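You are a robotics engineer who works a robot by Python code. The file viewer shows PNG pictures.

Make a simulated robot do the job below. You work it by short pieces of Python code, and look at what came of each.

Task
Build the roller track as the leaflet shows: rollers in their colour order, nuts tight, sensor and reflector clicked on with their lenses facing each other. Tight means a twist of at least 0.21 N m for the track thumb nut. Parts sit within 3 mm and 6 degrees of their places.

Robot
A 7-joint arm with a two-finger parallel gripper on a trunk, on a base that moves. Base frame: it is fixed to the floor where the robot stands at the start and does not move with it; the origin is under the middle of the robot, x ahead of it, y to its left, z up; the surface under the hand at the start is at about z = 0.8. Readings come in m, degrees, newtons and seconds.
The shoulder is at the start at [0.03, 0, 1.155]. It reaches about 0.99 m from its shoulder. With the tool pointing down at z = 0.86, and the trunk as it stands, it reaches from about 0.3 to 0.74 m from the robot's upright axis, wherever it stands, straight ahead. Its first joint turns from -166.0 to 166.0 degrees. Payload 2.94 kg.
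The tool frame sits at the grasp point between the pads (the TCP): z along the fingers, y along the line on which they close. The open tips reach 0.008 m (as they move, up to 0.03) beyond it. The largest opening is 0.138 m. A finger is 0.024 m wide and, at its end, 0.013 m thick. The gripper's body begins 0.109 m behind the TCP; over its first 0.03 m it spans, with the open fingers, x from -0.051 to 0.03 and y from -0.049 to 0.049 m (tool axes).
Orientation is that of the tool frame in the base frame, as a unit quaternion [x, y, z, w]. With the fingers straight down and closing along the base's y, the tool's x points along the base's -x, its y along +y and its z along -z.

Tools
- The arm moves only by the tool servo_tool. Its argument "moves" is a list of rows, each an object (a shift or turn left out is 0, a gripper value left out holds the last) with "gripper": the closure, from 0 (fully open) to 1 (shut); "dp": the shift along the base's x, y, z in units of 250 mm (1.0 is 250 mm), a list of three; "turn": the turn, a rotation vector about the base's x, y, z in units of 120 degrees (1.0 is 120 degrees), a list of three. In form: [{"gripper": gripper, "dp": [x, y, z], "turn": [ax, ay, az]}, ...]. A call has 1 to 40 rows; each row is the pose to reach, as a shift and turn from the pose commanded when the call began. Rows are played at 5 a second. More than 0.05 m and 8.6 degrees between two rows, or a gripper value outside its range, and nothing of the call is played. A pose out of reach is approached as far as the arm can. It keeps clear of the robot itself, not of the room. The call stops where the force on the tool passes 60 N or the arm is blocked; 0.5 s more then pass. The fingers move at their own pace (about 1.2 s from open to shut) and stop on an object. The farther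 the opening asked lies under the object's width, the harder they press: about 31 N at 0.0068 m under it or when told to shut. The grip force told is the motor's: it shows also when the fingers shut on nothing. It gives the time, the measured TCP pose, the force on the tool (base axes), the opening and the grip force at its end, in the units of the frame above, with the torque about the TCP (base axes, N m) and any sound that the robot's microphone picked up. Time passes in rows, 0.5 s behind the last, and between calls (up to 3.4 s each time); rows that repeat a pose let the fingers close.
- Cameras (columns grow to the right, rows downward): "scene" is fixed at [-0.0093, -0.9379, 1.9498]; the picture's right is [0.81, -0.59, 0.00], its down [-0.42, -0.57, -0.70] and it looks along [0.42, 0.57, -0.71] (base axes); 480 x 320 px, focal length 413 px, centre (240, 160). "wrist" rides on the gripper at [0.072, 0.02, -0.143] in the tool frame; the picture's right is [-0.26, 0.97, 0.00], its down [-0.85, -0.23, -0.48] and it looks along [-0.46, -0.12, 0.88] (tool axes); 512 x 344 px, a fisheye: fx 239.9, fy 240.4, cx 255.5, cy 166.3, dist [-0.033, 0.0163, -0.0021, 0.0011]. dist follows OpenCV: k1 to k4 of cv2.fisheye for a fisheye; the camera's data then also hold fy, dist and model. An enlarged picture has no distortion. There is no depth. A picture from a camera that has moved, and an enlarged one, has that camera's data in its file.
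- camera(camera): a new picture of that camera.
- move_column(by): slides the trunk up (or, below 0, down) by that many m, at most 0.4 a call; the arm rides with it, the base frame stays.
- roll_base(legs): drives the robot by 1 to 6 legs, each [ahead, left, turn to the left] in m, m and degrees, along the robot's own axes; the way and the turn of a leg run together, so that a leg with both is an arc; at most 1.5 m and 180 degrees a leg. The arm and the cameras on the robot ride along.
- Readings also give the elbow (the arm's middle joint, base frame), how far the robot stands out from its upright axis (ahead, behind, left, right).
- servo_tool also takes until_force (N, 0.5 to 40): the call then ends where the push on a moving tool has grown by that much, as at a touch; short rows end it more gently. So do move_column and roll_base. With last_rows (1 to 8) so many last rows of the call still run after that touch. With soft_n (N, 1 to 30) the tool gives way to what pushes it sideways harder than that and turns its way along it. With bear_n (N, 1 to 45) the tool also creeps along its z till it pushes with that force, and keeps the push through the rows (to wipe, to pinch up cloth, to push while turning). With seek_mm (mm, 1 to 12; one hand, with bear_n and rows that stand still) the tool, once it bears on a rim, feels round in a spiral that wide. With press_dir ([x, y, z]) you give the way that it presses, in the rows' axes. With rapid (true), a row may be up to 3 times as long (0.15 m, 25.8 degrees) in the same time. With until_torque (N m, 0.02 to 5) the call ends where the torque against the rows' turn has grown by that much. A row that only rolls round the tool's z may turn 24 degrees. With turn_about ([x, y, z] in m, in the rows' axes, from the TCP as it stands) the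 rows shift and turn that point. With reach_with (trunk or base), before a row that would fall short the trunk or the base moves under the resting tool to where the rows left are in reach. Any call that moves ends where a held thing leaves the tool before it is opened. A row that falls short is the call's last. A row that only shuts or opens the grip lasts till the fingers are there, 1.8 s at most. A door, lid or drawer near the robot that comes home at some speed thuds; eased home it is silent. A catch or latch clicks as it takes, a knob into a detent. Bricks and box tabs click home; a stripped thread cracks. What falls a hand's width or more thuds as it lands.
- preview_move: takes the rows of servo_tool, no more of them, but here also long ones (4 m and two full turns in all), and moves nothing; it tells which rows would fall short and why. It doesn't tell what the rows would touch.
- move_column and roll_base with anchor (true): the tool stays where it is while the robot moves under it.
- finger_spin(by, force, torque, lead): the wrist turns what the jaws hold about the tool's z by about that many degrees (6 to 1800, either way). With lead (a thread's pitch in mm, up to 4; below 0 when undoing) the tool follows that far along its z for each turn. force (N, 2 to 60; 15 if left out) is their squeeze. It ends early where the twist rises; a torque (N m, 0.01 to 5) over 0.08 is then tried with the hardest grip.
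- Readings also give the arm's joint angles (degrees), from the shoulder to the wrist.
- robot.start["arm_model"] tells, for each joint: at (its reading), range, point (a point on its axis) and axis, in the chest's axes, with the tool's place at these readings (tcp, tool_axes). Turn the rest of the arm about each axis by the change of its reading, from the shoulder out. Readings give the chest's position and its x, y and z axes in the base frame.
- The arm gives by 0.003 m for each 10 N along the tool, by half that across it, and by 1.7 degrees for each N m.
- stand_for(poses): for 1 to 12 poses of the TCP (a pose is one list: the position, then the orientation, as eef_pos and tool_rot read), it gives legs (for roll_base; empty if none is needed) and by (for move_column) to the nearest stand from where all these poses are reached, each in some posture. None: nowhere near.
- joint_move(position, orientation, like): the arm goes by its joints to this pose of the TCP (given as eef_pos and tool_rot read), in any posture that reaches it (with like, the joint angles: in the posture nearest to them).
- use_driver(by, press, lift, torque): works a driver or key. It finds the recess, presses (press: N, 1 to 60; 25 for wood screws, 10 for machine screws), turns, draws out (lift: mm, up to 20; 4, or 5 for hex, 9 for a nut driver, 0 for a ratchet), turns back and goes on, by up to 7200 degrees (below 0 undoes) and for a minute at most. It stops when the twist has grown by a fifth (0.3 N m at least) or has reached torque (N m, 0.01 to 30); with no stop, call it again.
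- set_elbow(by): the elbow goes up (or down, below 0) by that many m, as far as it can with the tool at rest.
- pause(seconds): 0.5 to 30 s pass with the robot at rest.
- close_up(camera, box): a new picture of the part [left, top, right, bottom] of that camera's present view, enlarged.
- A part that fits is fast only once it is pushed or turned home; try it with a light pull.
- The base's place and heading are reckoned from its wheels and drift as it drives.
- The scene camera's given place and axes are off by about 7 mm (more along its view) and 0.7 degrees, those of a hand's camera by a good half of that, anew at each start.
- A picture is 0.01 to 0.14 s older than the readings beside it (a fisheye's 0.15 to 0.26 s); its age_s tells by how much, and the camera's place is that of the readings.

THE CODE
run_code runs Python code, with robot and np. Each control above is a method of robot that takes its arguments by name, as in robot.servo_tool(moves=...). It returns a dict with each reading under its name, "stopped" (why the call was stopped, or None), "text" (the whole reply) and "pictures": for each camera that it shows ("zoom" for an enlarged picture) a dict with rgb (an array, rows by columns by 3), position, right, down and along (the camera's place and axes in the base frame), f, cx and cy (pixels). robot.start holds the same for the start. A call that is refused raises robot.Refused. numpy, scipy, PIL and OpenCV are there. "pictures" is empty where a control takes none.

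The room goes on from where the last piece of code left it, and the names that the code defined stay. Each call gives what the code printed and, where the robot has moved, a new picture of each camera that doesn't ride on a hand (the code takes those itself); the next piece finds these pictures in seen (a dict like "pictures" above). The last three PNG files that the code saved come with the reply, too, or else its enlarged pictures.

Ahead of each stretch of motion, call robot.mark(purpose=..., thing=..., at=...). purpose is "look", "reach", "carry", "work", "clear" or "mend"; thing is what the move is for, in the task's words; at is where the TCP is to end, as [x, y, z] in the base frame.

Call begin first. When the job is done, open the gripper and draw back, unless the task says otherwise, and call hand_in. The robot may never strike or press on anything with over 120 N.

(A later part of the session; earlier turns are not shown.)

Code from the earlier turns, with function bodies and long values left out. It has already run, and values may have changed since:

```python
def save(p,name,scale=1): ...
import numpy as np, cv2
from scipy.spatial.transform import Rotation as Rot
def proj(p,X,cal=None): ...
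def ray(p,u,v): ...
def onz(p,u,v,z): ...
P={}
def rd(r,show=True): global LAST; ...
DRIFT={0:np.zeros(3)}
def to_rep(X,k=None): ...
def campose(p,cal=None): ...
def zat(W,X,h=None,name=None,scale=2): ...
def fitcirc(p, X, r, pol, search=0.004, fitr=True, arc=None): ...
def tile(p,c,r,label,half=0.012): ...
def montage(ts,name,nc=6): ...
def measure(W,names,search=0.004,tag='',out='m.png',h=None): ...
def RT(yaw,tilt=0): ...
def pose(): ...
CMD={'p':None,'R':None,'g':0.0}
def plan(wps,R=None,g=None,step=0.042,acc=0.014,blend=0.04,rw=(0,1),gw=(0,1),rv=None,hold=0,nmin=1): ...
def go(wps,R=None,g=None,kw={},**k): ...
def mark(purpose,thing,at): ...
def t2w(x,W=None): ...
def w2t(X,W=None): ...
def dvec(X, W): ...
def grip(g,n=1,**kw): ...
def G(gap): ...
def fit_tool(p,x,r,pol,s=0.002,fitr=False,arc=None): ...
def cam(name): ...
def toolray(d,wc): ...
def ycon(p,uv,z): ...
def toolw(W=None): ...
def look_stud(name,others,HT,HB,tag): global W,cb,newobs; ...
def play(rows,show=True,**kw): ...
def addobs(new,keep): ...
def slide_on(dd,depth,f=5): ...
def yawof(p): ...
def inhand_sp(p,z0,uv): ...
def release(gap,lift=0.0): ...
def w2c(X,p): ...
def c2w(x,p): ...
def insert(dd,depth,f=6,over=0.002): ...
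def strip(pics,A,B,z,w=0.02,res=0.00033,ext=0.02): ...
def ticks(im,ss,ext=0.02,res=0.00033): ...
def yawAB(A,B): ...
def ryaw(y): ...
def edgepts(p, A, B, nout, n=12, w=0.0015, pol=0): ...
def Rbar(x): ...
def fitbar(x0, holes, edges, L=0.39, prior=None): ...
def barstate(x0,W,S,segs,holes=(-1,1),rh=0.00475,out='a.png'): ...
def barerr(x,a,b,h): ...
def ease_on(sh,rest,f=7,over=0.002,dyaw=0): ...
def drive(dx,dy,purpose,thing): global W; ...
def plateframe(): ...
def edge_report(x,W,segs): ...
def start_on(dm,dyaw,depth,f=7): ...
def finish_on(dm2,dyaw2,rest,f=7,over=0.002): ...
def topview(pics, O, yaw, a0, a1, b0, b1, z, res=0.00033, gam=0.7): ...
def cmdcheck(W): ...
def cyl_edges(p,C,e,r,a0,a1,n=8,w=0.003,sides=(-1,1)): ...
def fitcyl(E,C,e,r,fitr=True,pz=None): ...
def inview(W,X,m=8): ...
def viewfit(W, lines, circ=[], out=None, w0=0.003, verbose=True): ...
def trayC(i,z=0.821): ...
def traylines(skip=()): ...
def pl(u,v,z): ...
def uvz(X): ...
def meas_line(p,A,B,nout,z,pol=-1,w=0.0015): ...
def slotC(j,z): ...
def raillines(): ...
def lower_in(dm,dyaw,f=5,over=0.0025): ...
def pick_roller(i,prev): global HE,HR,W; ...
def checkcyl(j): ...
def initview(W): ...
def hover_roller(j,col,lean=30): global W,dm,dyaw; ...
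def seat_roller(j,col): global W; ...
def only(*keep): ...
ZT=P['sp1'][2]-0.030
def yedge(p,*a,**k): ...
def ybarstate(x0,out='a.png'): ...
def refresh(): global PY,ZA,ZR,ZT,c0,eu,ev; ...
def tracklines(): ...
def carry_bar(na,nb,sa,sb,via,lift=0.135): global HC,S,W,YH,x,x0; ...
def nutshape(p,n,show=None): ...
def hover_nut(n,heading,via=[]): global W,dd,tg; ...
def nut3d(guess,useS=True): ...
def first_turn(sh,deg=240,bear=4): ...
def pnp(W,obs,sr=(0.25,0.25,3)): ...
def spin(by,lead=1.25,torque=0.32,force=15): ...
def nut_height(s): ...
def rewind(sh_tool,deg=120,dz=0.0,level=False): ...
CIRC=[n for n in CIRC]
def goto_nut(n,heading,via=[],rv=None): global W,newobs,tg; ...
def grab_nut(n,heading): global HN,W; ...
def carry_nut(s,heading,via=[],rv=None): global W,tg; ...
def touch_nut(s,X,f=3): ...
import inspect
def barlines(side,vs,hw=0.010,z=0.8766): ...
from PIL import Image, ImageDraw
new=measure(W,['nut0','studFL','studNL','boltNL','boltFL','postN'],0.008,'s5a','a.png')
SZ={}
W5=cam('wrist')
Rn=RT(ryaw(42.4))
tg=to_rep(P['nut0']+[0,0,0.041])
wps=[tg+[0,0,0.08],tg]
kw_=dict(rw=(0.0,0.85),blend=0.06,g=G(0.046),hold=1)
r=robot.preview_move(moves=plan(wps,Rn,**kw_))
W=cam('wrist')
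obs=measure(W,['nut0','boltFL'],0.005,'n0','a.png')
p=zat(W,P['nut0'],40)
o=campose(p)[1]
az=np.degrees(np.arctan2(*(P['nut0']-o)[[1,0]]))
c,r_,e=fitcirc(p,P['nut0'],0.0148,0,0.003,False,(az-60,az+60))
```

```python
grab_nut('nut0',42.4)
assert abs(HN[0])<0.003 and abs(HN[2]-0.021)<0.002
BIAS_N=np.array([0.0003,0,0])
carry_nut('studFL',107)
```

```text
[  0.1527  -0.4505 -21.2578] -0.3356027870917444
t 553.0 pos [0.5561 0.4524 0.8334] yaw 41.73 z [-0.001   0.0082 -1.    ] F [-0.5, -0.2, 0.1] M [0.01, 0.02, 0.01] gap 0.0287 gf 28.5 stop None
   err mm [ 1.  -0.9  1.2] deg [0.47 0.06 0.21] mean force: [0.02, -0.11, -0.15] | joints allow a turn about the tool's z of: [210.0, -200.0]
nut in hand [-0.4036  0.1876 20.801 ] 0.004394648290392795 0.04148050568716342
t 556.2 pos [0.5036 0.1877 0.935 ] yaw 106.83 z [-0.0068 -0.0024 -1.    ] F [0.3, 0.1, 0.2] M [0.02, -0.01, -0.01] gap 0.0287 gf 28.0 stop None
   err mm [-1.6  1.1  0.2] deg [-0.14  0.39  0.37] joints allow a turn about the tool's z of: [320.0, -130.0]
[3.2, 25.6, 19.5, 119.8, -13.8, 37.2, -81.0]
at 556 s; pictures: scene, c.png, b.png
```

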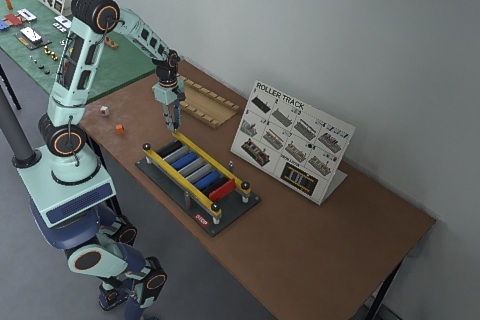

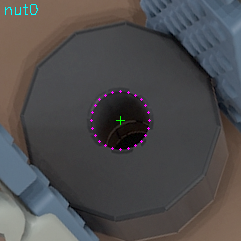

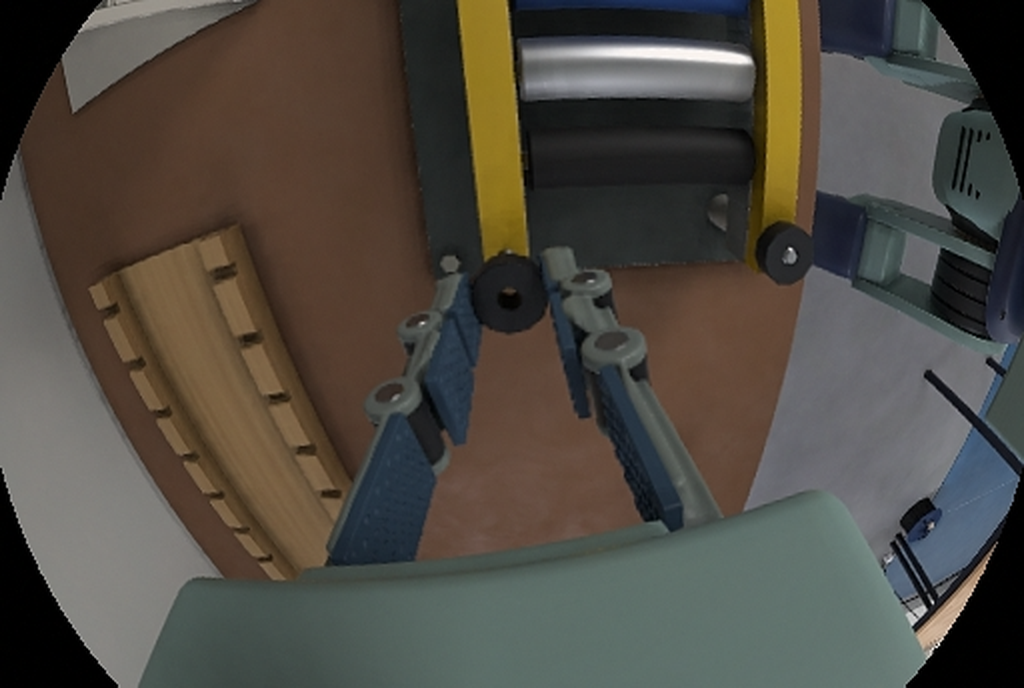

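```python
print('raw',(P['studFL']-t2w(HN,W))*1e3)
viewfit(W,[],['studNL','boltFL'],w0=0.004)
X=nut3d(t2w(HN,W)); print((P['studFL']-X)*1e3); cmdcheck(W)
S=cam('scene'); q=zat(S,P['studFL']+[0,0,0.01],20); save(q,'c.png')
p=zat(W,P['studFL'],40); montage([tile(p,P['studFL']*[1,1,0]+[0,0,0.8766],0.004,'base',0.015)],'b.png')
```

```text
raw [ -0.1707  -1.2324 -20.588 ]
viewfit edges 0 med 0.00 out 0 circ ['studNL', 'boltFL'] [0.03 0.02] v [ 0.01  0.06 -0.09] [-0.59  0.46  1.38] sd [0.8  0.65 0.37] False
tri-wrist [ 0.2483 -0.2704  0.037 ] [0.3359 0.3359] 0.1794697638831364 0.06686742378007515
[  0.8574  -1.9715 -22.0063]
true-cmd mm [-0.65  1.74  1.49] deg [-0.02  0.27  0.26]
at 556 s; pictures: a.png, c.png, b.png
```

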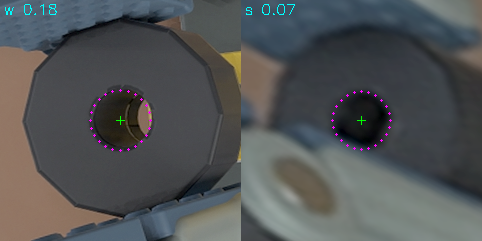

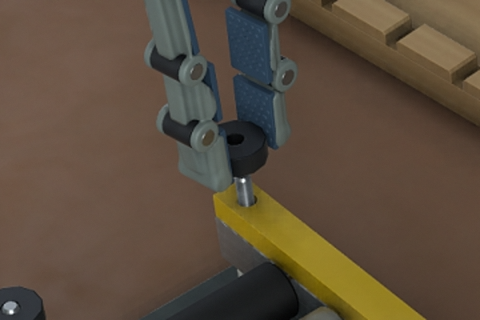

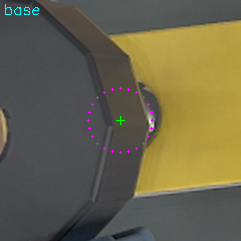

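```python
X=P['studFL']-np.array([0.7,-1.8,-22.0])*1e-3
d=touch_nut('studFL',X)
W=cam('wrist'); viewfit(W,[],['studNL','boltFL'],w0=0.004); nut_height('studFL'); print(w2t(P['studFL'],W)*1e3)
```

```text
t 557.5 pos [0.5047 0.1835 0.9298] yaw 106.83 z [-0.0084 -0.0012 -1.    ] F [-0.2, -0.3, 0.4] M [-0.07, 0.0, 0.01] gap 0.0287 gf 27.8 stop stopped in row 4: the force on the tool changed by as much as was asked; the commanded pose now lies on the row's line, as far along as the tool got
    joints allow a turn about the tool's z of: [320.0, -130.0] | 
in by -0.0025
viewfit edges 0 med 0.00 out 0 circ ['studNL'] [0.01] v [-0.   -0.03 -0.01] [0.25 1.   0.12] sd [0.91 0.64 1.06] False
nut top - stud top (mm) [9.05 9.18]
[-3.0879  0.3375 35.3034]
at 557 s; pictures: scene, a.png
```

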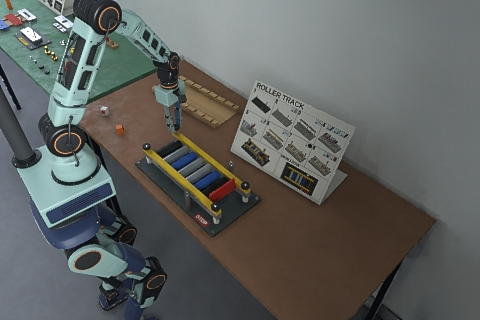

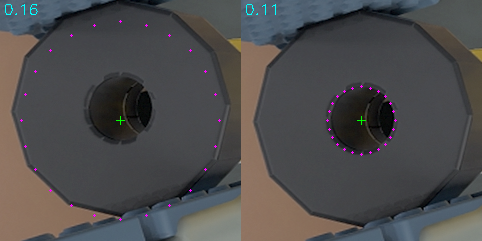

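```python
W=cam('wrist'); obs=measure(W,['studNL','boltFL'],0.004,'x','b.png'); viewfit(W,[],['studNL','boltFL'],w0=0.004)
X=nut3d(t2w(HN,W)); print((P['studFL']-X)*1e3); cmdcheck(W); print(CMD)
S=cam('scene'); q=zat(S,P['studFL']+[0,0,0.005],20); save(q,'c.png')
```

```text
studNL d [ 0.01 -0.01] r 2.99 e 0.02
boltFL d [ 0.09 -0.16] r 5.54 e 0.10
viewfit edges 0 med 0.00 out 0 circ ['studNL', 'boltFL'] [0. 0.] v [-0.   -0.01 -0.01] [0.45 0.92 0.22] sd [0.65 0.53 0.33] False
tri-wrist [-0.0999 -0.3516  1.0452] [0.1702 0.1702] 0.11203410738867157 0.08823095302204959
[ -0.8429   2.7363 -15.1285]
true-cmd mm [ 0.26 -0.73 -0.71] deg [-0.12  0.29  0.11]
{'p': array([0.5059, 0.1848, 0.9296]), 'R': Rotation.from_matrix(array([[ 0.2833, -0.959 , -0.    ],
                            [-0.959 , -0.2833,  0.    ],
                            [-0.    ,  0.    , -1.    ]])), 'g': 0.8628158844765343}
at 557 s; pictures: b.png, a.png, c.png
```

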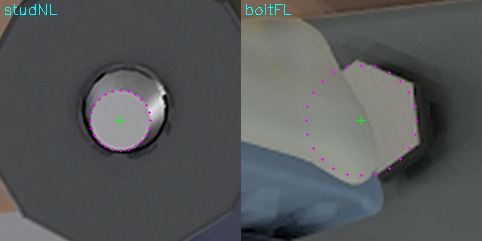

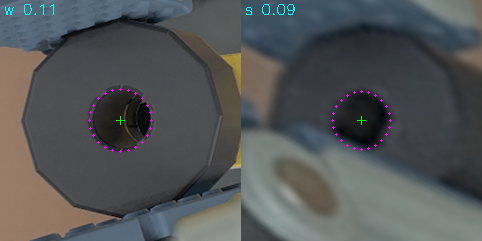

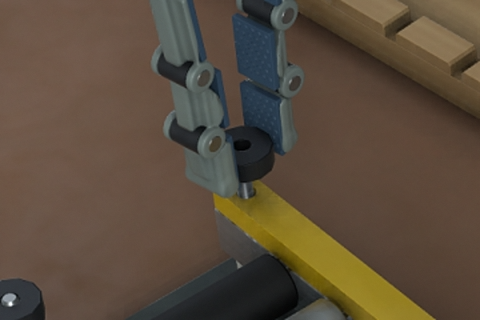

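```python
mark('mend','thumb nut',CMD['p']+[-0.0008,0.0025,-0.011])
dd=np.array([-0.0008,0.0025]); z0=pose()[0][2]; xy=CMD['p'][:2]+dd
rows=[{'dp':[dd[0]/0.25,dd[1]/0.25,z/0.25],'gripper':CMD['g']} for z in [0.0005,0.0,-0.003,-0.008,-0.0145]]
r=play(rows,until_force=3); CMD['p'][:2]=xy; print('in by',z0-pose()[0][2])
W=cam('wrist'); viewfit(W,[],['studNL','studFL'],w0=0.004); nut_height('studFL'); print(w2t(P['studFL'],W)*1e3)
```

```text
t 559.3 pos [0.5049 0.1866 0.9165] yaw 106.83 z [-0.0084 -0.0012 -1.    ] F [-1.1, -1.4, -0.1] M [0.02, -0.05, 0.01] gap 0.0276 gf 25.2 stop stopped in row 5: the force on the tool changed by as much as was asked; the commanded pose now lies on the row's line, as far along as the tool got
    joints allow a turn about the tool's z of: [320.0, -130.0] | 
in by 0.013299999999999979
viewfit edges 0 med 0.00 out 0 circ ['studNL', 'studFL'] [0.01 0.  ] v [ 0.03  0.03 -0.01] [-1.23  0.88  0.  ] sd [0.48 0.49 0.44] False
nut top - stud top (mm) [3.77 4.7 ]
[ 0.5967  0.3733 23.3438]
at 559 s; pictures: scene, a.png
```

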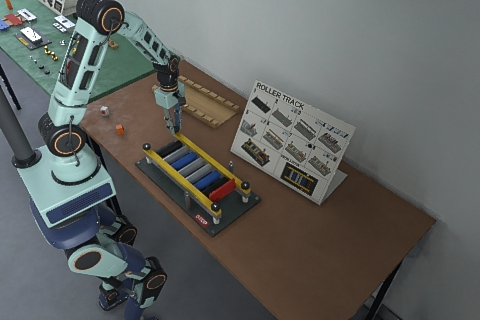

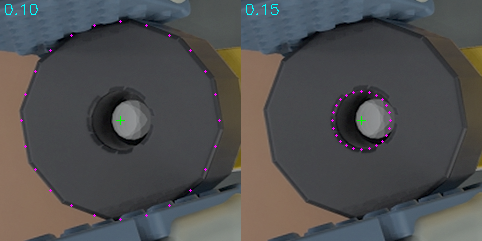

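```python
HN=np.array([0.0003,0.0,0.0196])
mark('work','thumb nut',CMD['p']-[0,0,0.005])
r=first_turn(np.array([0,0]))
W=cam('wrist'); save(W,'b.png',2)
viewfit(W,[],CIRC); nut_height('studFL'); cmdcheck(W); print(w2t(P['studFL'],W)*1e3, CMD)
```

```text
t 562.8 pos [0.5053 0.1834 0.9169] yaw -133.12 z [ 0.0013 -0.0081 -1.    ] F [-1.6, -3.8, 2.4] M [-0.02, 0.05, 0.04] gap 0.0276 gf 25.1 stop None
joints allow a turn about the tool's z of: [80.0, -360.0] [-46.6, 32.5, -39.4, 120.8, 33.0, 37.7, 118.1]
sank -0.0004
viewfit edges 0 med 0.00 out 0 circ ['studFL', 'boltFL'] [0.08 0.08] v [0.78 0.24 0.07] [-0.01  0.34 -1.26] sd [1.07 1.09 0.94] False
nut top - stud top (mm) [1.87 3.84]
true-cmd mm [-0.88 -0.03 -0.56] deg [0.46 0.19 0.29]
[ 0.4063  0.4399 22.86  ] {'p': array([0.505 , 0.1868, 0.9169]), 'R': Rotation.from_matrix(array([[ 0.6889,  0.7249, -0.    ],
                            [ 0.7249, -0.6889, -0.    ],
                            [-0.    ,  0.    , -1.    ]])), 'g': 0.8628158844765343}
at 563 s; pictures: scene, b.png, a.png
```

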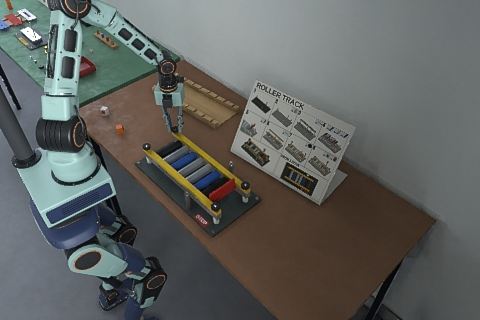

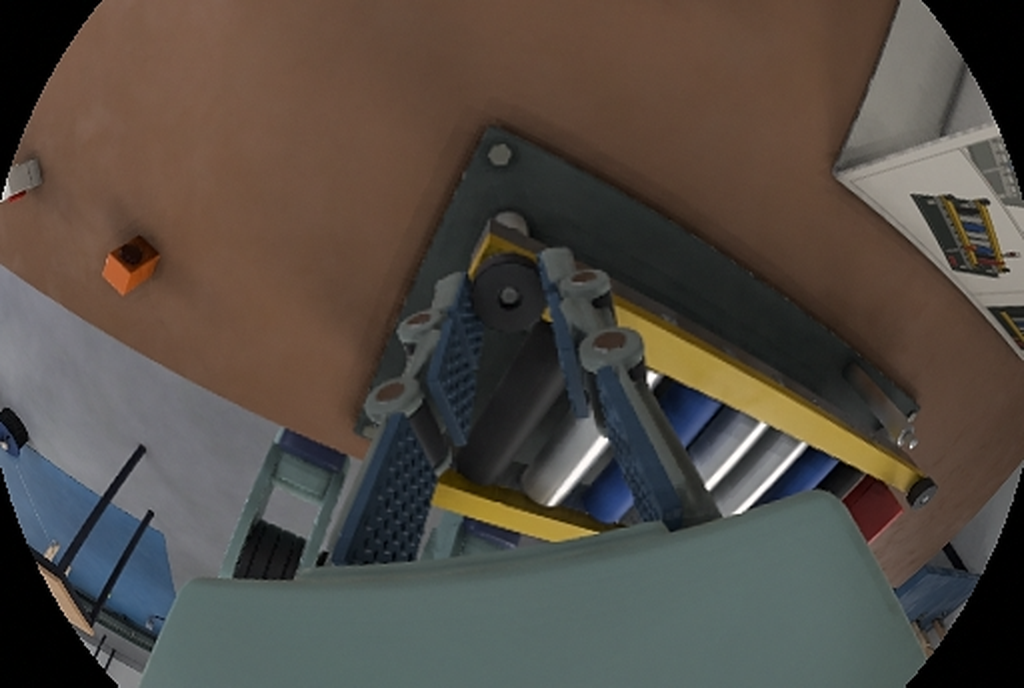

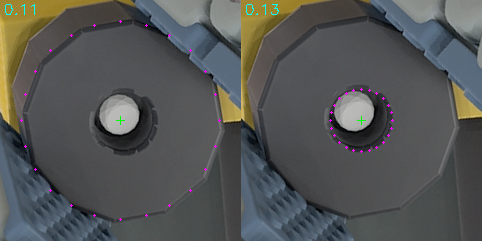

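```python
rewind([0.0003,0.0003],130,dz=0.001,level=True)
r=spin(1800,lead=1.1,torque=0.32)
W=cam('wrist'); save(W,'b.png',2); viewfit(W,[],CIRC); nut_height('studFL')
```

```text
t 565.5 pos [0.5044 0.1865 0.9157] yaw -2.86 z [ 0.  0. -1.] F [-0.7, 0.0, -0.4] M [-0.04, -0.01, -0.01] gap 0.0381 gf 0.1 stop None
   err mm [-1.  -0.3 -2.2] deg [ 0.   -0.    0.68] joints allow a turn about the tool's z of: [210.0, -240.0]
t 639.7 pos [0.5055 0.1846 0.9093] yaw -93.97 z [ 0.0044  0.0041 -1.    ] F [0.3, -0.8, 0.3] M [0.0, -0.01, 0.03] gap 0.0416 gf 0.1 stop the twist at the wrist rose to the torque asked for
mean force: [-0.21, 0.07, -0.06] | fingers rolled: 1209.0 | strokes: 9 | stopped: the twist at the wrist rose to the torque asked for [-35.2, 29.9, -25.9, 120.9, 23.5, 33.8, 86.6]
sank 0.0064
viewfit edges 0 med 0.00 out 0 circ ['studNL', 'studFL', 'boltNL', 'boltFL'] [0.04 0.05 0.03 0.06] v [-0.05 -0.06 -0.04] [ 0.63  0.83 -0.35] sd [0.32 0.4  0.32] True
nut top - stud top (mm) [-2.42 -0.19]
at 640 s; pictures: scene, b.png, a.png
```

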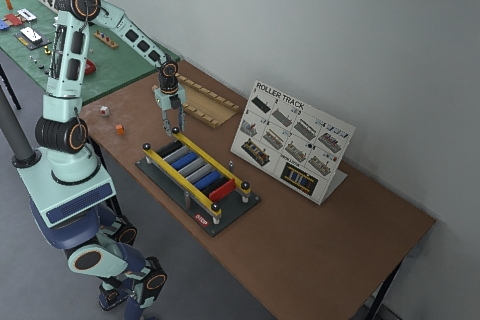

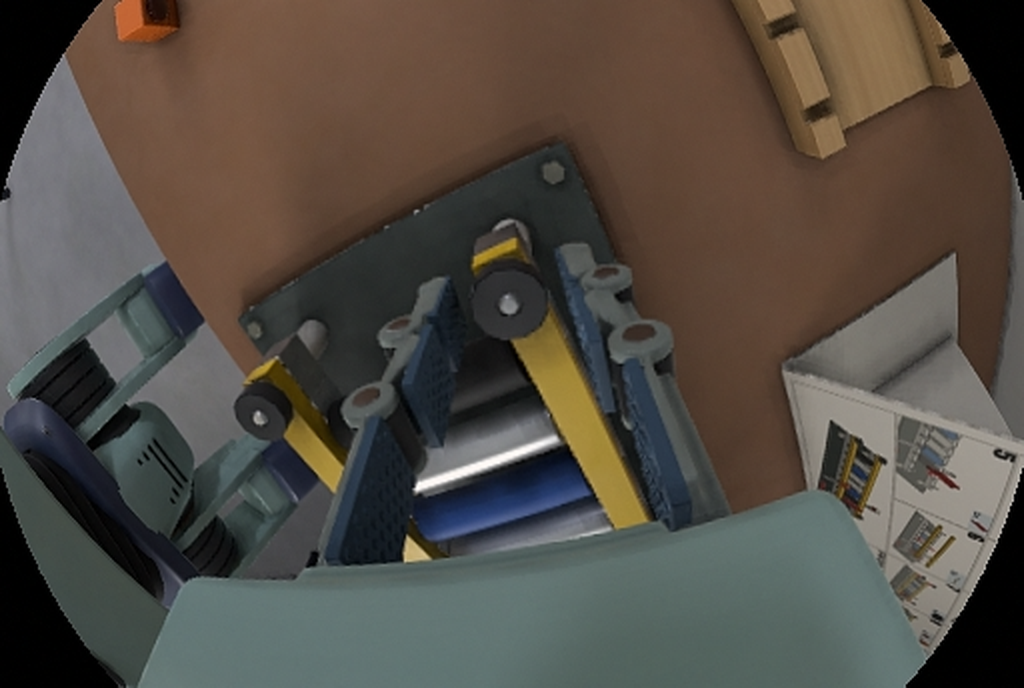

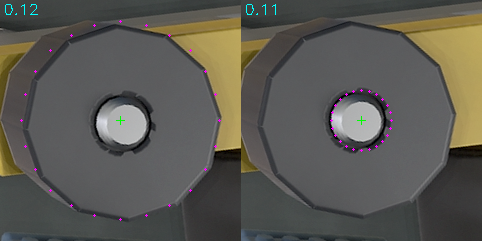

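```python
SZ['w7_sens']=zat(W,np.array([0.358,0.402,0.82]),30)
S=cam('scene'); SZ['s7_postN']=zat(S,P['postN'],20); SZ['s7_postF']=zat(S,P['postF'],20)
def px(p,uv): return ray(p,*uv)
c_s=[(208,263),(293,239),(324,314),(244,336)]
for z in (0.83,0.835,0.84):
    print(z,[np.round(onz(SZ['w5_sens'],u,v,z)[:2],4) for u,v in c_s])
print([np.round(onz(SZ['w5_sens'],u,v,ZT)[:2],4) for u,v in [(329,196),(357,266),(238,224)]])
montage([SZ['w7_sens']['rgb']],'a.png'); montage([SZ['s7_postN']['rgb'],SZ['s7_postF']['rgb']],'b.png')
```

```text
0.83 [array([0.3454, 0.3921]), array([0.3492, 0.415 ]), array([0.3697, 0.4109]), array([0.366 , 0.3887])]
0.835 [array([0.3446, 0.3946]), array([0.3483, 0.4171]), array([0.3684, 0.4132]), array([0.3648, 0.3913])]
0.84 [array([0.3438, 0.3972]), array([0.3474, 0.4193]), array([0.3672, 0.4154]), array([0.3636, 0.3939])]
[array([0.3489, 0.4167]), array([0.3694, 0.4128]), array([0.3449, 0.3896])]
at 640 s; pictures: a.png, b.png
```

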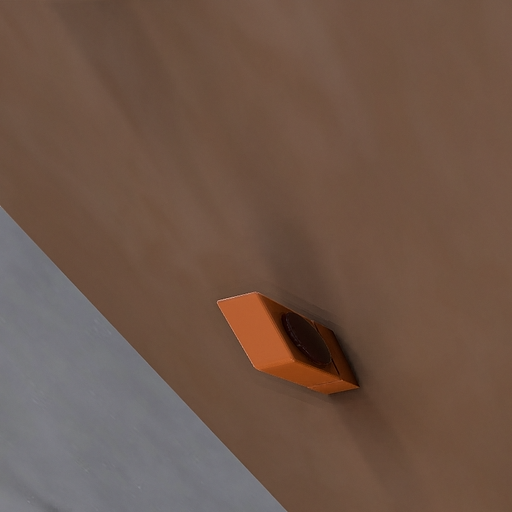

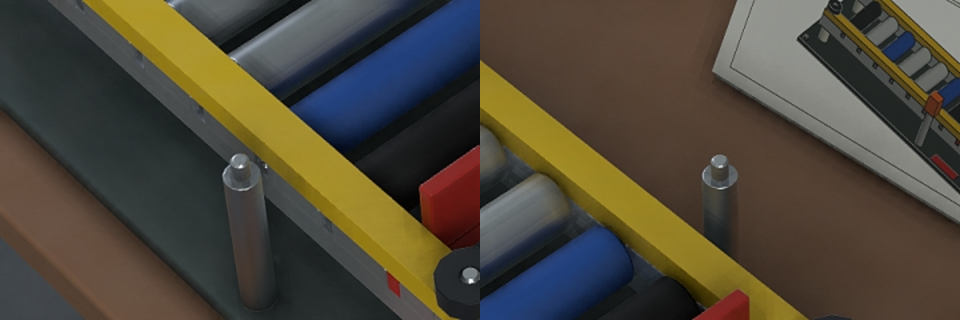

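```python
from scipy.optimize import least_squares
from scipy.ndimage import map_coordinates, gaussian_filter
import itertools
def boxpts(c,Rm,a,b,h):
    # c: centre of the bottom face, Rm: columns (lens dir, side, up)
    return {k:c+Rm@np.array([k[0]*a/2,k[1]*b/2,k[2]*h]) for k in itertools.product((-1,1),(-1,1),(0,1))}
BE=[(k,l) for k in itertools.product((-1,1),(-1,1),(0,1)) for l in itertools.product((-1,1),(-1,1),(0,1)) if k<l and sum(x!=y for x,y in zip(k,l))==1]
def vis_edges(p,c,Rm,a,b,h):
    o=campose(p)[1]; V=boxpts(c,Rm,a,b,h); out=[]
    for k,l in BE:
        vs=[]
        for ax in range(3):
            if k[ax]==l[ax]:
                n=Rm[:,ax]*(1 if k[ax]==1 else -1); d=(o-V[k])/np.linalg.norm(o-V[k]); vs.append(n@d>0)
        if any(vs): out.append((k,l,all(vs)))
    return out
def drawbox(p,c,Rm,a,b,h,pts=None,sc=2,half=110):
    V=boxpts(c,Rm,a,b,h); m=np.array(proj(p,c+Rm[:,2]*h/2)); x0,y0=(m-half).astype(int)
    im=Image.fromarray(p['rgb']).crop((x0,y0,x0+2*half,y0+2*half)).resize((2*half*sc,2*half*sc),Image.BICUBIC); dr=ImageDraw.Draw(im)
    T=lambda uv:((uv[0]+0.5-x0)*sc,(uv[1]+0.5-y0)*sc)
    for k,l,inner in vis_edges(p,c,Rm,a,b,h):
        for t in np.linspace(0,1,9):
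            u,v=T(proj(p,V[k]*(1-t)+V[l]*t)); dr.ellipse([u-1,v-1,u+1,v+1],fill=(0,255,255))
    for uv in (pts or []):
        u,v=T(uv); dr.ellipse([u-1,v-1,u+1,v+1],fill=(255,0,255))
    return np.array(im)
def box_obs(p,c,Rm,a,b,h,w=0.002,skip=lambda k,l:False,inner_ok=False,n=7,thr=2.0):
    V=boxpts(c,Rm,a,b,h); img=gaussian_filter(p['rgb'].astype(float),(1,1,0)); o=campose(p)[1]; out=[]
    for k,l,inner in vis_edges(p,c,Rm,a,b,h):
        if (inner and not inner_ok) or skip(k,l): continue
        A_,B_=np.array(proj(p,V[k])),np.array(proj(p,V[l])); Ln=np.linalg.norm(B_-A_)
        if Ln<12: continue
        nn=np.array([-(B_-A_)[1],(B_-A_)[0]])/Ln
        s=np.linalg.norm(np.array(proj(p,V[k]+0.001*np.array(p['right'])))-A_)/0.001
        ts=np.arange(-w*s,w*s,0.25)
        for t in np.linspace(0.15,0.85,n):
            q=(A_*(1-t)+B_*t)[None]+ts[:,None]*nn
            pr=np.stack([map_coordinates(img[...,i],[q[:,1],q[:,0]],order=1,mode='nearest') for i in range(3)],1)
            g=np.linalg.norm(np.gradient(pr,axis=0),axis=1)*4; i=np.argmax(g)
            if 0<i<len(ts)-1 and g[i]>thr: out.append((k,l,q[i],s))
    return out
def box_res(p,ob,c,Rm,a,b,h):
    V=boxpts(c,Rm,a,b,h); U={k:np.array(proj(p,v)) for k,v in V.items()}; r=[]
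    for k,l,q,s in ob:
        d=U[l]-U[k]; r.append(((q-U[k])@np.array([-d[1],d[0]]))/np.linalg.norm(d)/s*1e3)
    return np.array(r)
RZ=lambda y:Rot.from_euler('z',y,degrees=True).as_matrix()
def fitbox(pics,x,ws=(0.004,0.002,0.001,0.001),out='a.png'):
    x=np.array(x,float); off=np.zeros((len(pics),3))
    for w in ws:
        ob=[box_obs(p,np.r_[x[:2],ZT]+o,RZ(x[2]),*x[3:6],w=w) for p,o in zip(pics,off)]
        def f(v):
            o=v[6:].reshape(-1,3)
            return np.concatenate([box_res(p,b,np.r_[v[:2],ZT]+oo,RZ(v[2]),*v[3:6])/0.2 for p,b,oo in zip(pics,ob,o)]+[v[6:]/0.001])
        s=least_squares(f,np.r_[x,off.ravel()],loss='soft_l1',x_scale=np.r_[1e-3,1e-3,1,1e-3,1e-3,1e-3,[1e-3]*off.size]); x=s.x[:6]; off=s.x[6:].reshape(-1,3)
    print('box',np.round(x,4),'off',np.round(off*1e3,1).tolist(),'med',np.median(abs(s.fun))*0.2)
    montage([drawbox(p,np.r_[x[:2],ZT]+o,RZ(x[2]),*x[3:6],pts=[b[2] for b in bb]) for p,o,bb in zip(pics,off,ob)],out); return x
BS=fitbox([SZ['w5_sens'],SZ['s5_sens'],SZ['w7_sens']],[0.3572,0.4022,-10,0.021,0.024,0.034],out='a.png')
c_r=[(229,229),(318,270),(267,364),(189,322)]
q=np.array([onz(SZ['w5_refl'],u,v,0.831) for u,v in c_r]); print(q)
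```

```text
box [  0.3572   0.4034 -10.5706   0.0215   0.0233   0.0356] off [[-0.4, -0.3, 0.4], [-0.0, 0.3, 0.1], [0.4, -0.1, 0.4]] med 0.08368341494571803
[[0.3408 0.5561 0.831 ]
 [0.3579 0.5716 0.831 ]
 [0.373  0.5531 0.831 ]
 [0.3559 0.5398 0.831 ]]
at 640 s; pictures: a.png
```

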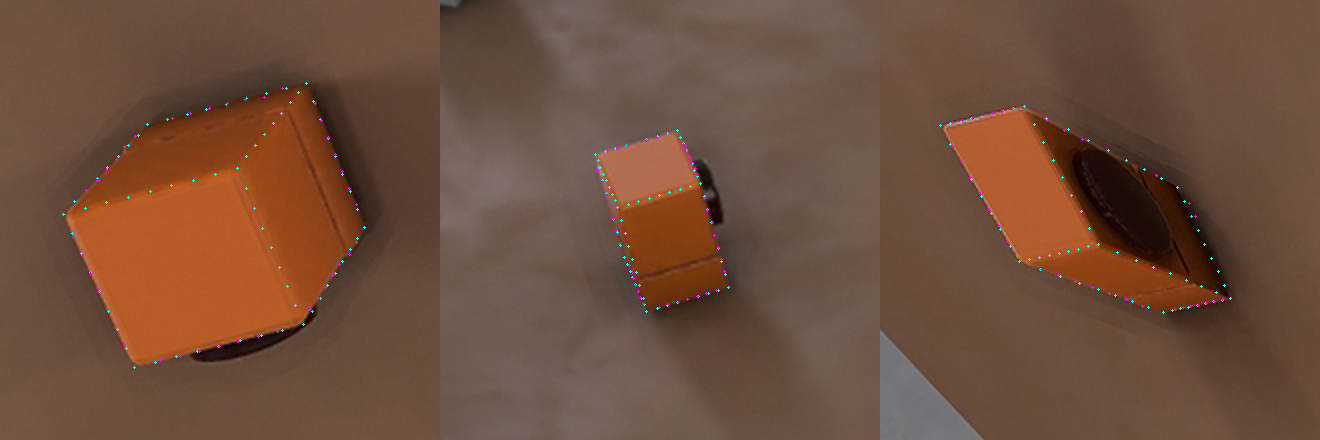

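```python
BR=fitbox([SZ['w5_refl'],SZ['s5_refl'],SZ['w6_refl']],[0.357,0.555,-138,0.0215,0.0233,0.0356],out='a.png')
print(LAST['joint angles'],CMD, LAST['chest position'])
```

```text
box [   0.3571    0.5554 -141.9209    0.0216    0.0235    0.0352] off [[-0.5, -0.0, 1.8], [-0.1, 0.6, 0.2], [0.7, -0.6, 0.4]] med 0.08436676632363012
[-35.2, 29.9, -25.9, 120.9, 23.5, 33.8, 86.6] {'p': array([0.5055, 0.1857, 0.9093]), 'R': Rotation.from_matrix(array([[ 0.0693,  0.9976,  0.0044],
                            [ 0.9976, -0.0693,  0.0041],
                            [ 0.0044,  0.0041, -1.    ]])), 'g': 0.6996389891696752} [0.0763, 0.0905, 1.1578]
at 640 s; pictures: a.png
```

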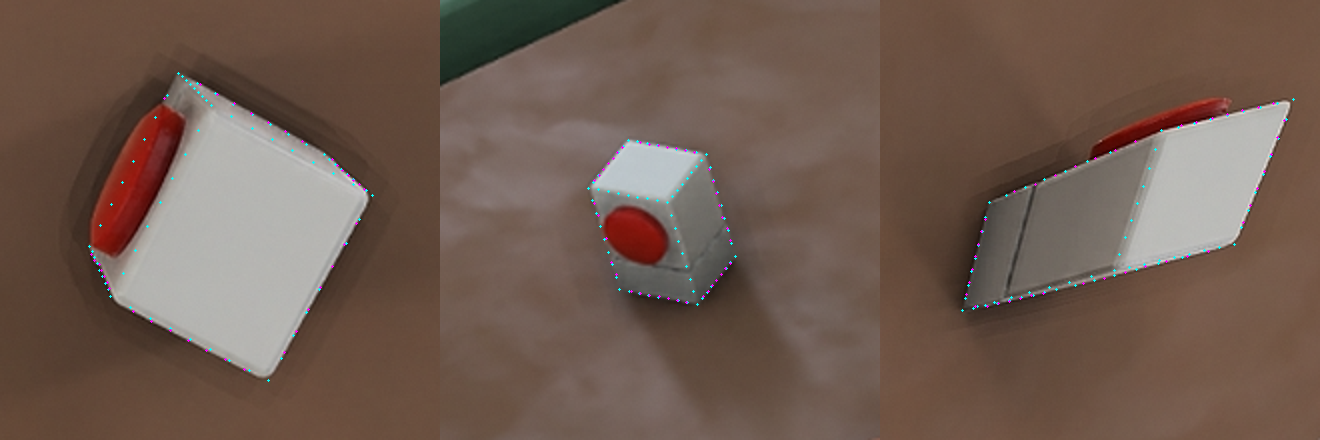

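```python
BH=0.036
def grab_block(B,heading,thing,via=[]):
    global W
    Rn=RT(ryaw(heading)); tg=to_rep(np.r_[B[:2],ZT+BH+0.0045])-[0,0,0.001]
    wps=[np.r_[CMD['p'][:2],max(0.975,CMD['p'][2]+0.06)]]+via+[tg+[0,0,0.115],tg+[0,0,0.03],tg]
    rows=plan(wps,Rn,rw=(0.1,0.8),blend=0.05,g=G(0.046),gw=(0.1,0.5))
    rows+=[dict(rows[-1])]+[dict(rows[-1],gripper=G(0.012))]*2
    r=robot.preview_move(moves=rows); assert 'every row' in r['text'],r['text']
    print(len(rows),'rows')
    mark('reach',thing,tg)
    r=play(rows); print(r['joint angles']); W=cam('wrist'); save(W,'b.png',2); return r
r=grab_block(BS,BS[2],'sensor')
```

```text
24 rows
t 645.1 pos [0.3588 0.4042 0.8366] yaw -11.36 z [-0.0044 -0.0036 -1.    ] F [0.0, 0.4, -0.3] M [-0.04, -0.03, 0.0] gap 0.0241 gf 30.9 stop None
   err mm [ 0.5 -0.2 -0.2] deg [-0.21  0.25 -0.25] mean force: [0.15, -0.05, -0.02] | joints allow a turn about the tool's z of: [170.0, -290.0]
[-54.2, 37.3, -3.7, 121.5, 6.3, 21.5, 56.9]
at 645 s; pictures: scene, b.png
```

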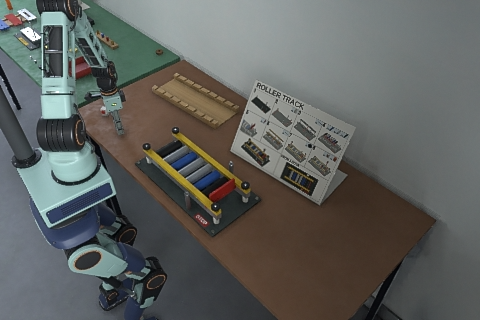

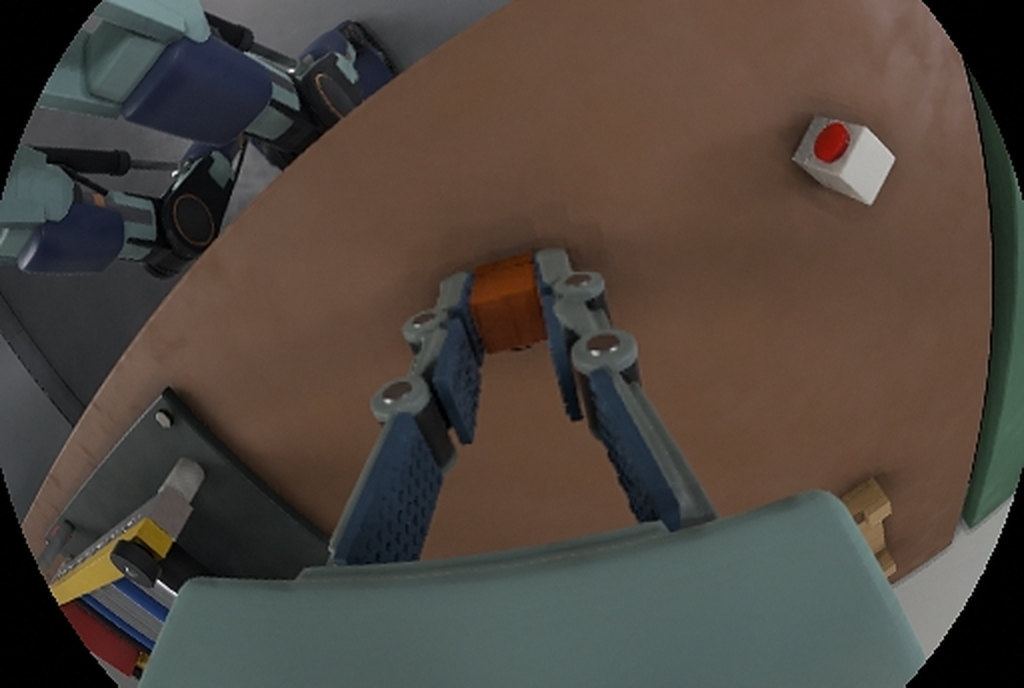

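```python
def inhand(W,x0=(0,0,0.0405),ws=(0.003,0.0015,0.001),out='a.png',a=0.0216,b=0.0234,h=0.0355):
    p=zat(W,t2w([0,0,0.02],W),40); pt,Rt=toolw(W); F=Rt@np.diag([-1,1,-1.])
    x=np.r_[x0,0.0,0.0]
    def mk(v): return pt+Rt@v[:3], F@Rot.from_euler('zy',v[3:5],degrees=True).as_matrix()
    skip=lambda k,l: k[1]==l[1]
    for w in ws:
        c,Rm=mk(x); ob=box_obs(p,c,Rm,a,b,h,w=w,skip=skip,inner_ok=False,n=11)
        ob2=[o for o in box_obs(p,c,Rm,a,b,h,w=w,skip=lambda k,l:not(k[2]==l[2]==1 and k[1]==l[1]),inner_ok=True,n=7)]
        ob+=ob2
        f=lambda v:np.r_[box_res(p,ob,*mk(v),a,b,h)/0.15,(v[2]-x0[2])/0.001,v[3]/1,v[4]/0.5,v[1]/0.001]
        s=least_squares(f,x,loss='soft_l1',x_scale=[1e-3]*3+[1,1]); x=s.x
    print('in hand mm',np.round(x[:3]*1e3,2),'deg',np.round(x[3:],2),'med',np.median(abs(s.fun))*0.15)
    montage([drawbox(p,*mk(x),a,b,h,pts=[o[2] for o in ob],sc=2,half=170)],out); return x
HBK=inhand(W)
print(w2t(np.r_[BS[:2],ZT],W)*1e3); cmdcheck(W)
SZ['w8_refl']=zat(W,np.array([0.357,0.555,0.815]),35)
```

```text
in hand mm [ 1.33  0.89 30.72] deg [-0.21 -4.68] med 0.07699758322442714
[-0.2983  1.0148 40.4304]
true-cmd mm [-0.3  -0.66  0.94] deg [-0.39  0.28 -0.34]
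at 645 s; pictures: a.png
```

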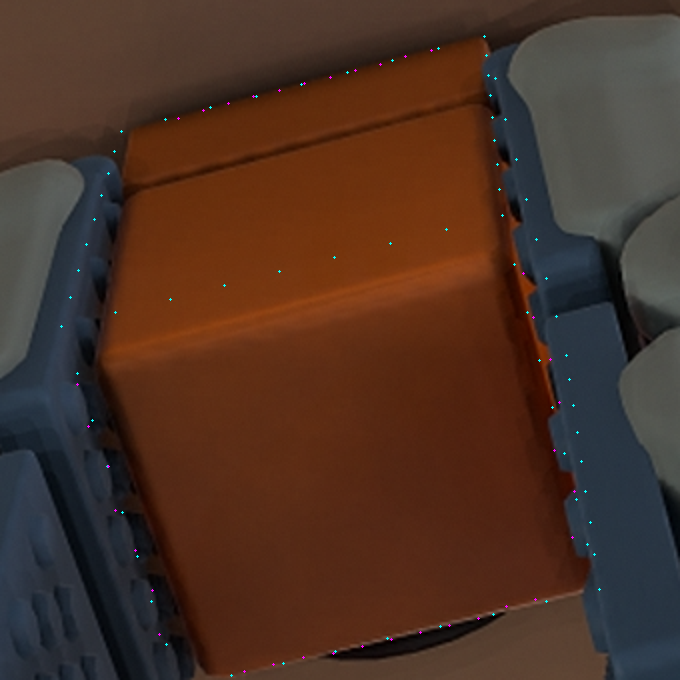

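```python
def inhand(W,x0=(0,0.0002,0.0404),ws=(0.002,0.001,0.0007),out='a.png',a=0.0216,b=0.0234,h=0.0355,sz=0.0007):
    p=zat(W,t2w([0,0,0.02],W),40); pt,Rt=toolw(W); F=Rt@np.diag([-1,1,-1.])
    x=np.r_[x0,0.0,0.0]
    def mk(v): return pt+Rt@v[:3], F@Rot.from_euler('zy',v[3:5],degrees=True).as_matrix()
    for w in ws:
        c,Rm=mk(x); ob=box_obs(p,c,Rm,a,b,h,w=w,skip=lambda k,l:k[1]==l[1],inner_ok=False,n=11)
        f=lambda v:np.r_[box_res(p,ob,*mk(v),a,b,h)/0.15,(v[2]-x0[2])/sz*3,v[3]/1,v[4]/0.1,(v[1]-x0[1])/0.0001]
        s=least_squares(f,x,x_scale=[1e-3]*3+[1,1]); x=s.x
    print('in hand mm',np.round(x[:3]*1e3,2),'deg',np.round(x[3:],2),'med',np.median(abs(s.fun))*0.15)
    montage([drawbox(p,*mk(x),a,b,h,pts=[o[2] for o in ob],sc=2,half=170)],out); return x
HBK=inhand(W,sz=0.0002)
_=inhand(W,sz=0.003,out='b.png')
```

```text
in hand mm [-1.78  0.2  40.4 ] deg [ 0.24 -0.02] med 0.03136123182805316
in hand mm [-1.83  0.2  40.51] deg [ 0.25 -0.  ] med 0.03066963043128898
at 645 s; pictures: a.png, b.png
```

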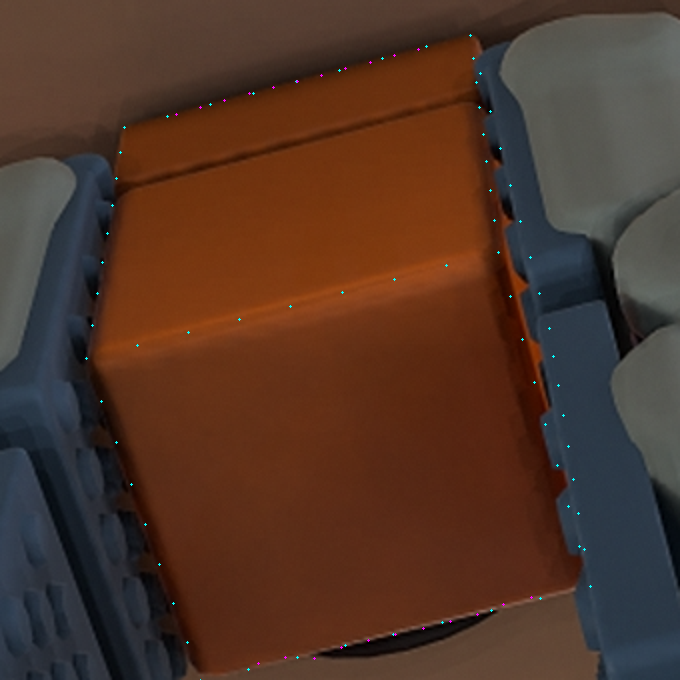

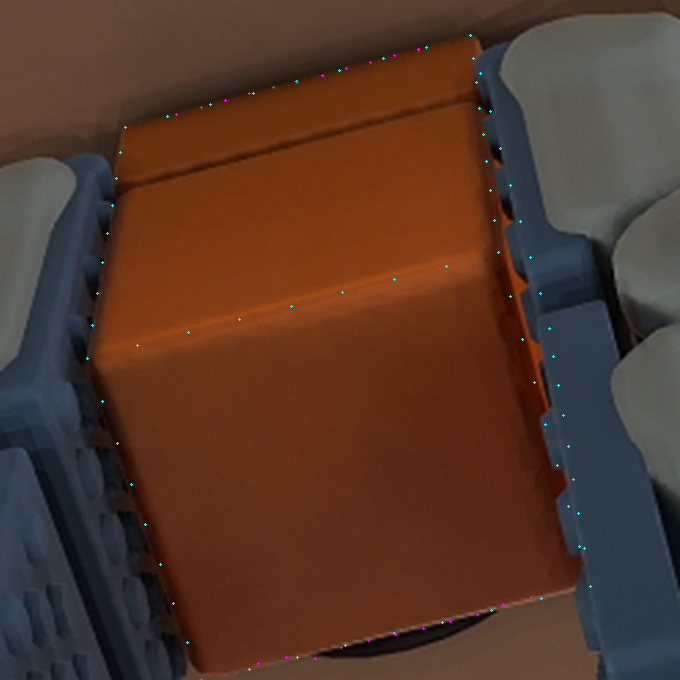

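```python
def carry_block(post,thing,via=[],gap=0.012,bias=np.zeros(3)):
    global W,tg
    hd=np.degrees(np.arctan2(*(P['postF']-P['postN'])[[1,0]])); print('heading',hd)
    Rn=RT(ryaw(hd-HBK[3])); tg=to_rep(P[post]+[0,0,gap])-Rn.apply(HBK[:3])+bias
    wps=[np.r_[CMD['p'][:2],0.975]]+via+[np.r_[tg[:2],0.985],tg]; kw_=dict(rw=(0.15,0.9),blend=0.06,hold=1)
    r=robot.preview_move(moves=plan(wps,Rn,**kw_)); assert 'every row' in r['text'],r['text']
    mark('carry',thing,tg-[0,0,gap+0.009])
    go(wps,Rn,**kw_); print(LAST['joint angles'])
    W=cam('wrist'); save(W,'b.png',2)
HBK[1]=0.0003
carry_block('postN','sensor',via=[np.array([0.435,0.22,0.985]),np.array([0.435,0.0,0.985])],bias=np.array([0,0,-0.001]))
```

```text
heading 6.8071487162562
t 649.7 pos [ 0.3678 -0.1139  0.951 ] yaw 6.07 z [-0.002  -0.0001 -1.    ] F [0.1, 0.0, 0.2] M [0.03, 0.01, -0.05] gap 0.0241 gf 31.2 stop None
   err mm [-0.  -0.6  0.5] deg [-0.01  0.11  0.05] joints allow a turn about the tool's z of: [280.0, -130.0]
[9.7, 15.0, -30.7, 134.5, 13.8, 33.3, -57.0]
at 650 s; pictures: scene, b.png
```

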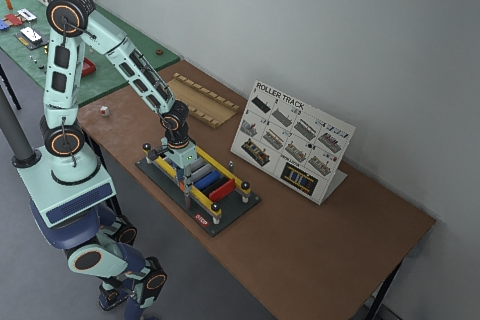

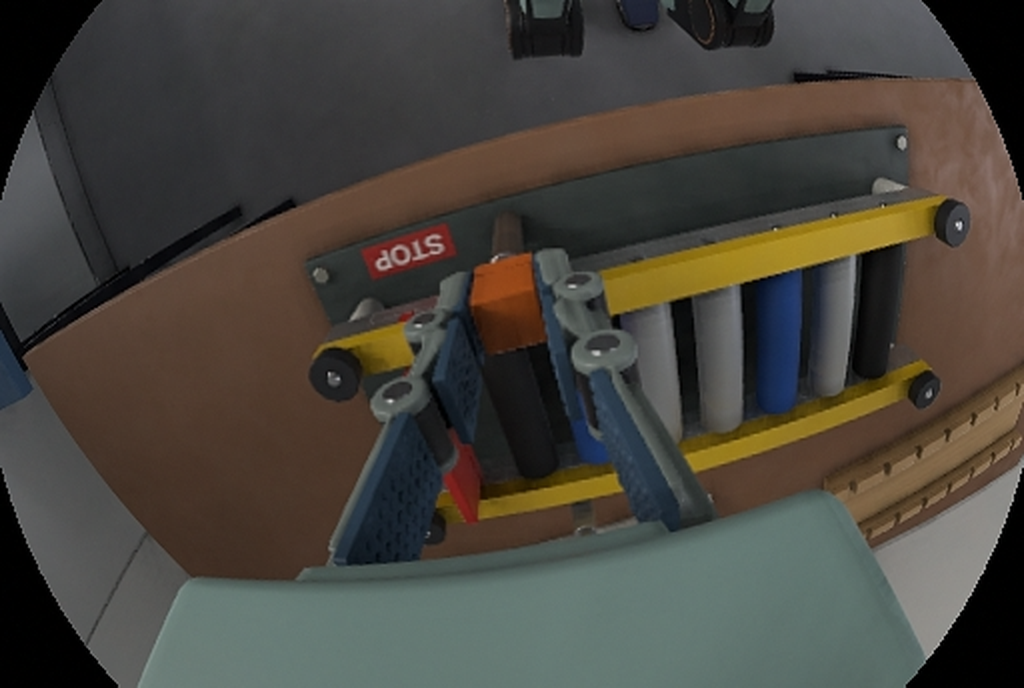

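```python
print('raw',(P['postN']-t2w(HBK[:3],W))*1e3)
viewfit(W,[],['studNR','studNL','studFL','boltNR','boltNL'],w0=0.004)
H2=inhand(W,x0=HBK[:3],sz=0.0005,out='c.png')
X=t2w(H2[:3],W); print((P['postN']-X)*1e3, yawof(W)); cmdcheck(W)
S=cam('scene'); q=zat(S,P['postN']+[0,0,0.02],20); pt,Rt=toolw(W); F=Rt@np.diag([-1,1,-1.])
ob=box_obs(q,X,F,0.0216,0.0234,0.0355,w=0.002,skip=lambda k,l:not(k[2]==l[2]==0)); print(np.round(box_res(q,ob,X,F,0.0216,0.0234,0.0355),2))
im=drawbox(q,X,F,0.0216,0.0234,0.0355,pts=[proj(q,P['postN'])]+[o[2] for o in ob],sc=3,half=110)
p=zat(W,P['postN']-[0,0,0.02],40); im2=Image.fromarray(p['rgb']); dr=ImageDraw.Draw(im2)
for z in (0.807,0.85,0.890):
    for a in range(0,360,15):
        u,v=proj(p,np.r_[P['postN'][:2]+0.008*np.array([np.cos(np.radians(a)),np.sin(np.radians(a))]),z]); dr.ellipse([u-1,v-1,u+1,v+1],fill=(0,255,255))
montage([im],'a.png'); im2.save('b.png')
```

```text
raw [ -0.3231   1.0729 -11.9126]
viewfit edges 0 med 0.00 out 0 circ ['studNR', 'studNL', 'boltNR', 'boltNL'] [0.06 0.08 0.06 0.07] v [-0.03  0.07 -0.03] [-1.81  2.79 -0.29] sd [0.5  0.69 0.28] True
in hand mm [-1.75  0.3  40.32] deg [0.07 0.06] med 0.029068687355369723
[  1.7712  -1.5602 -11.6209] 6.577720983309004
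true-cmd mm [-1.58  1.72  0.54] deg [-0.2   0.21  0.01]
[-0.16 -0.16 -0.16 -0.06 -0.06 -0.16 -0.16  1.77]
at 650 s; pictures: c.png, a.png, b.png
```

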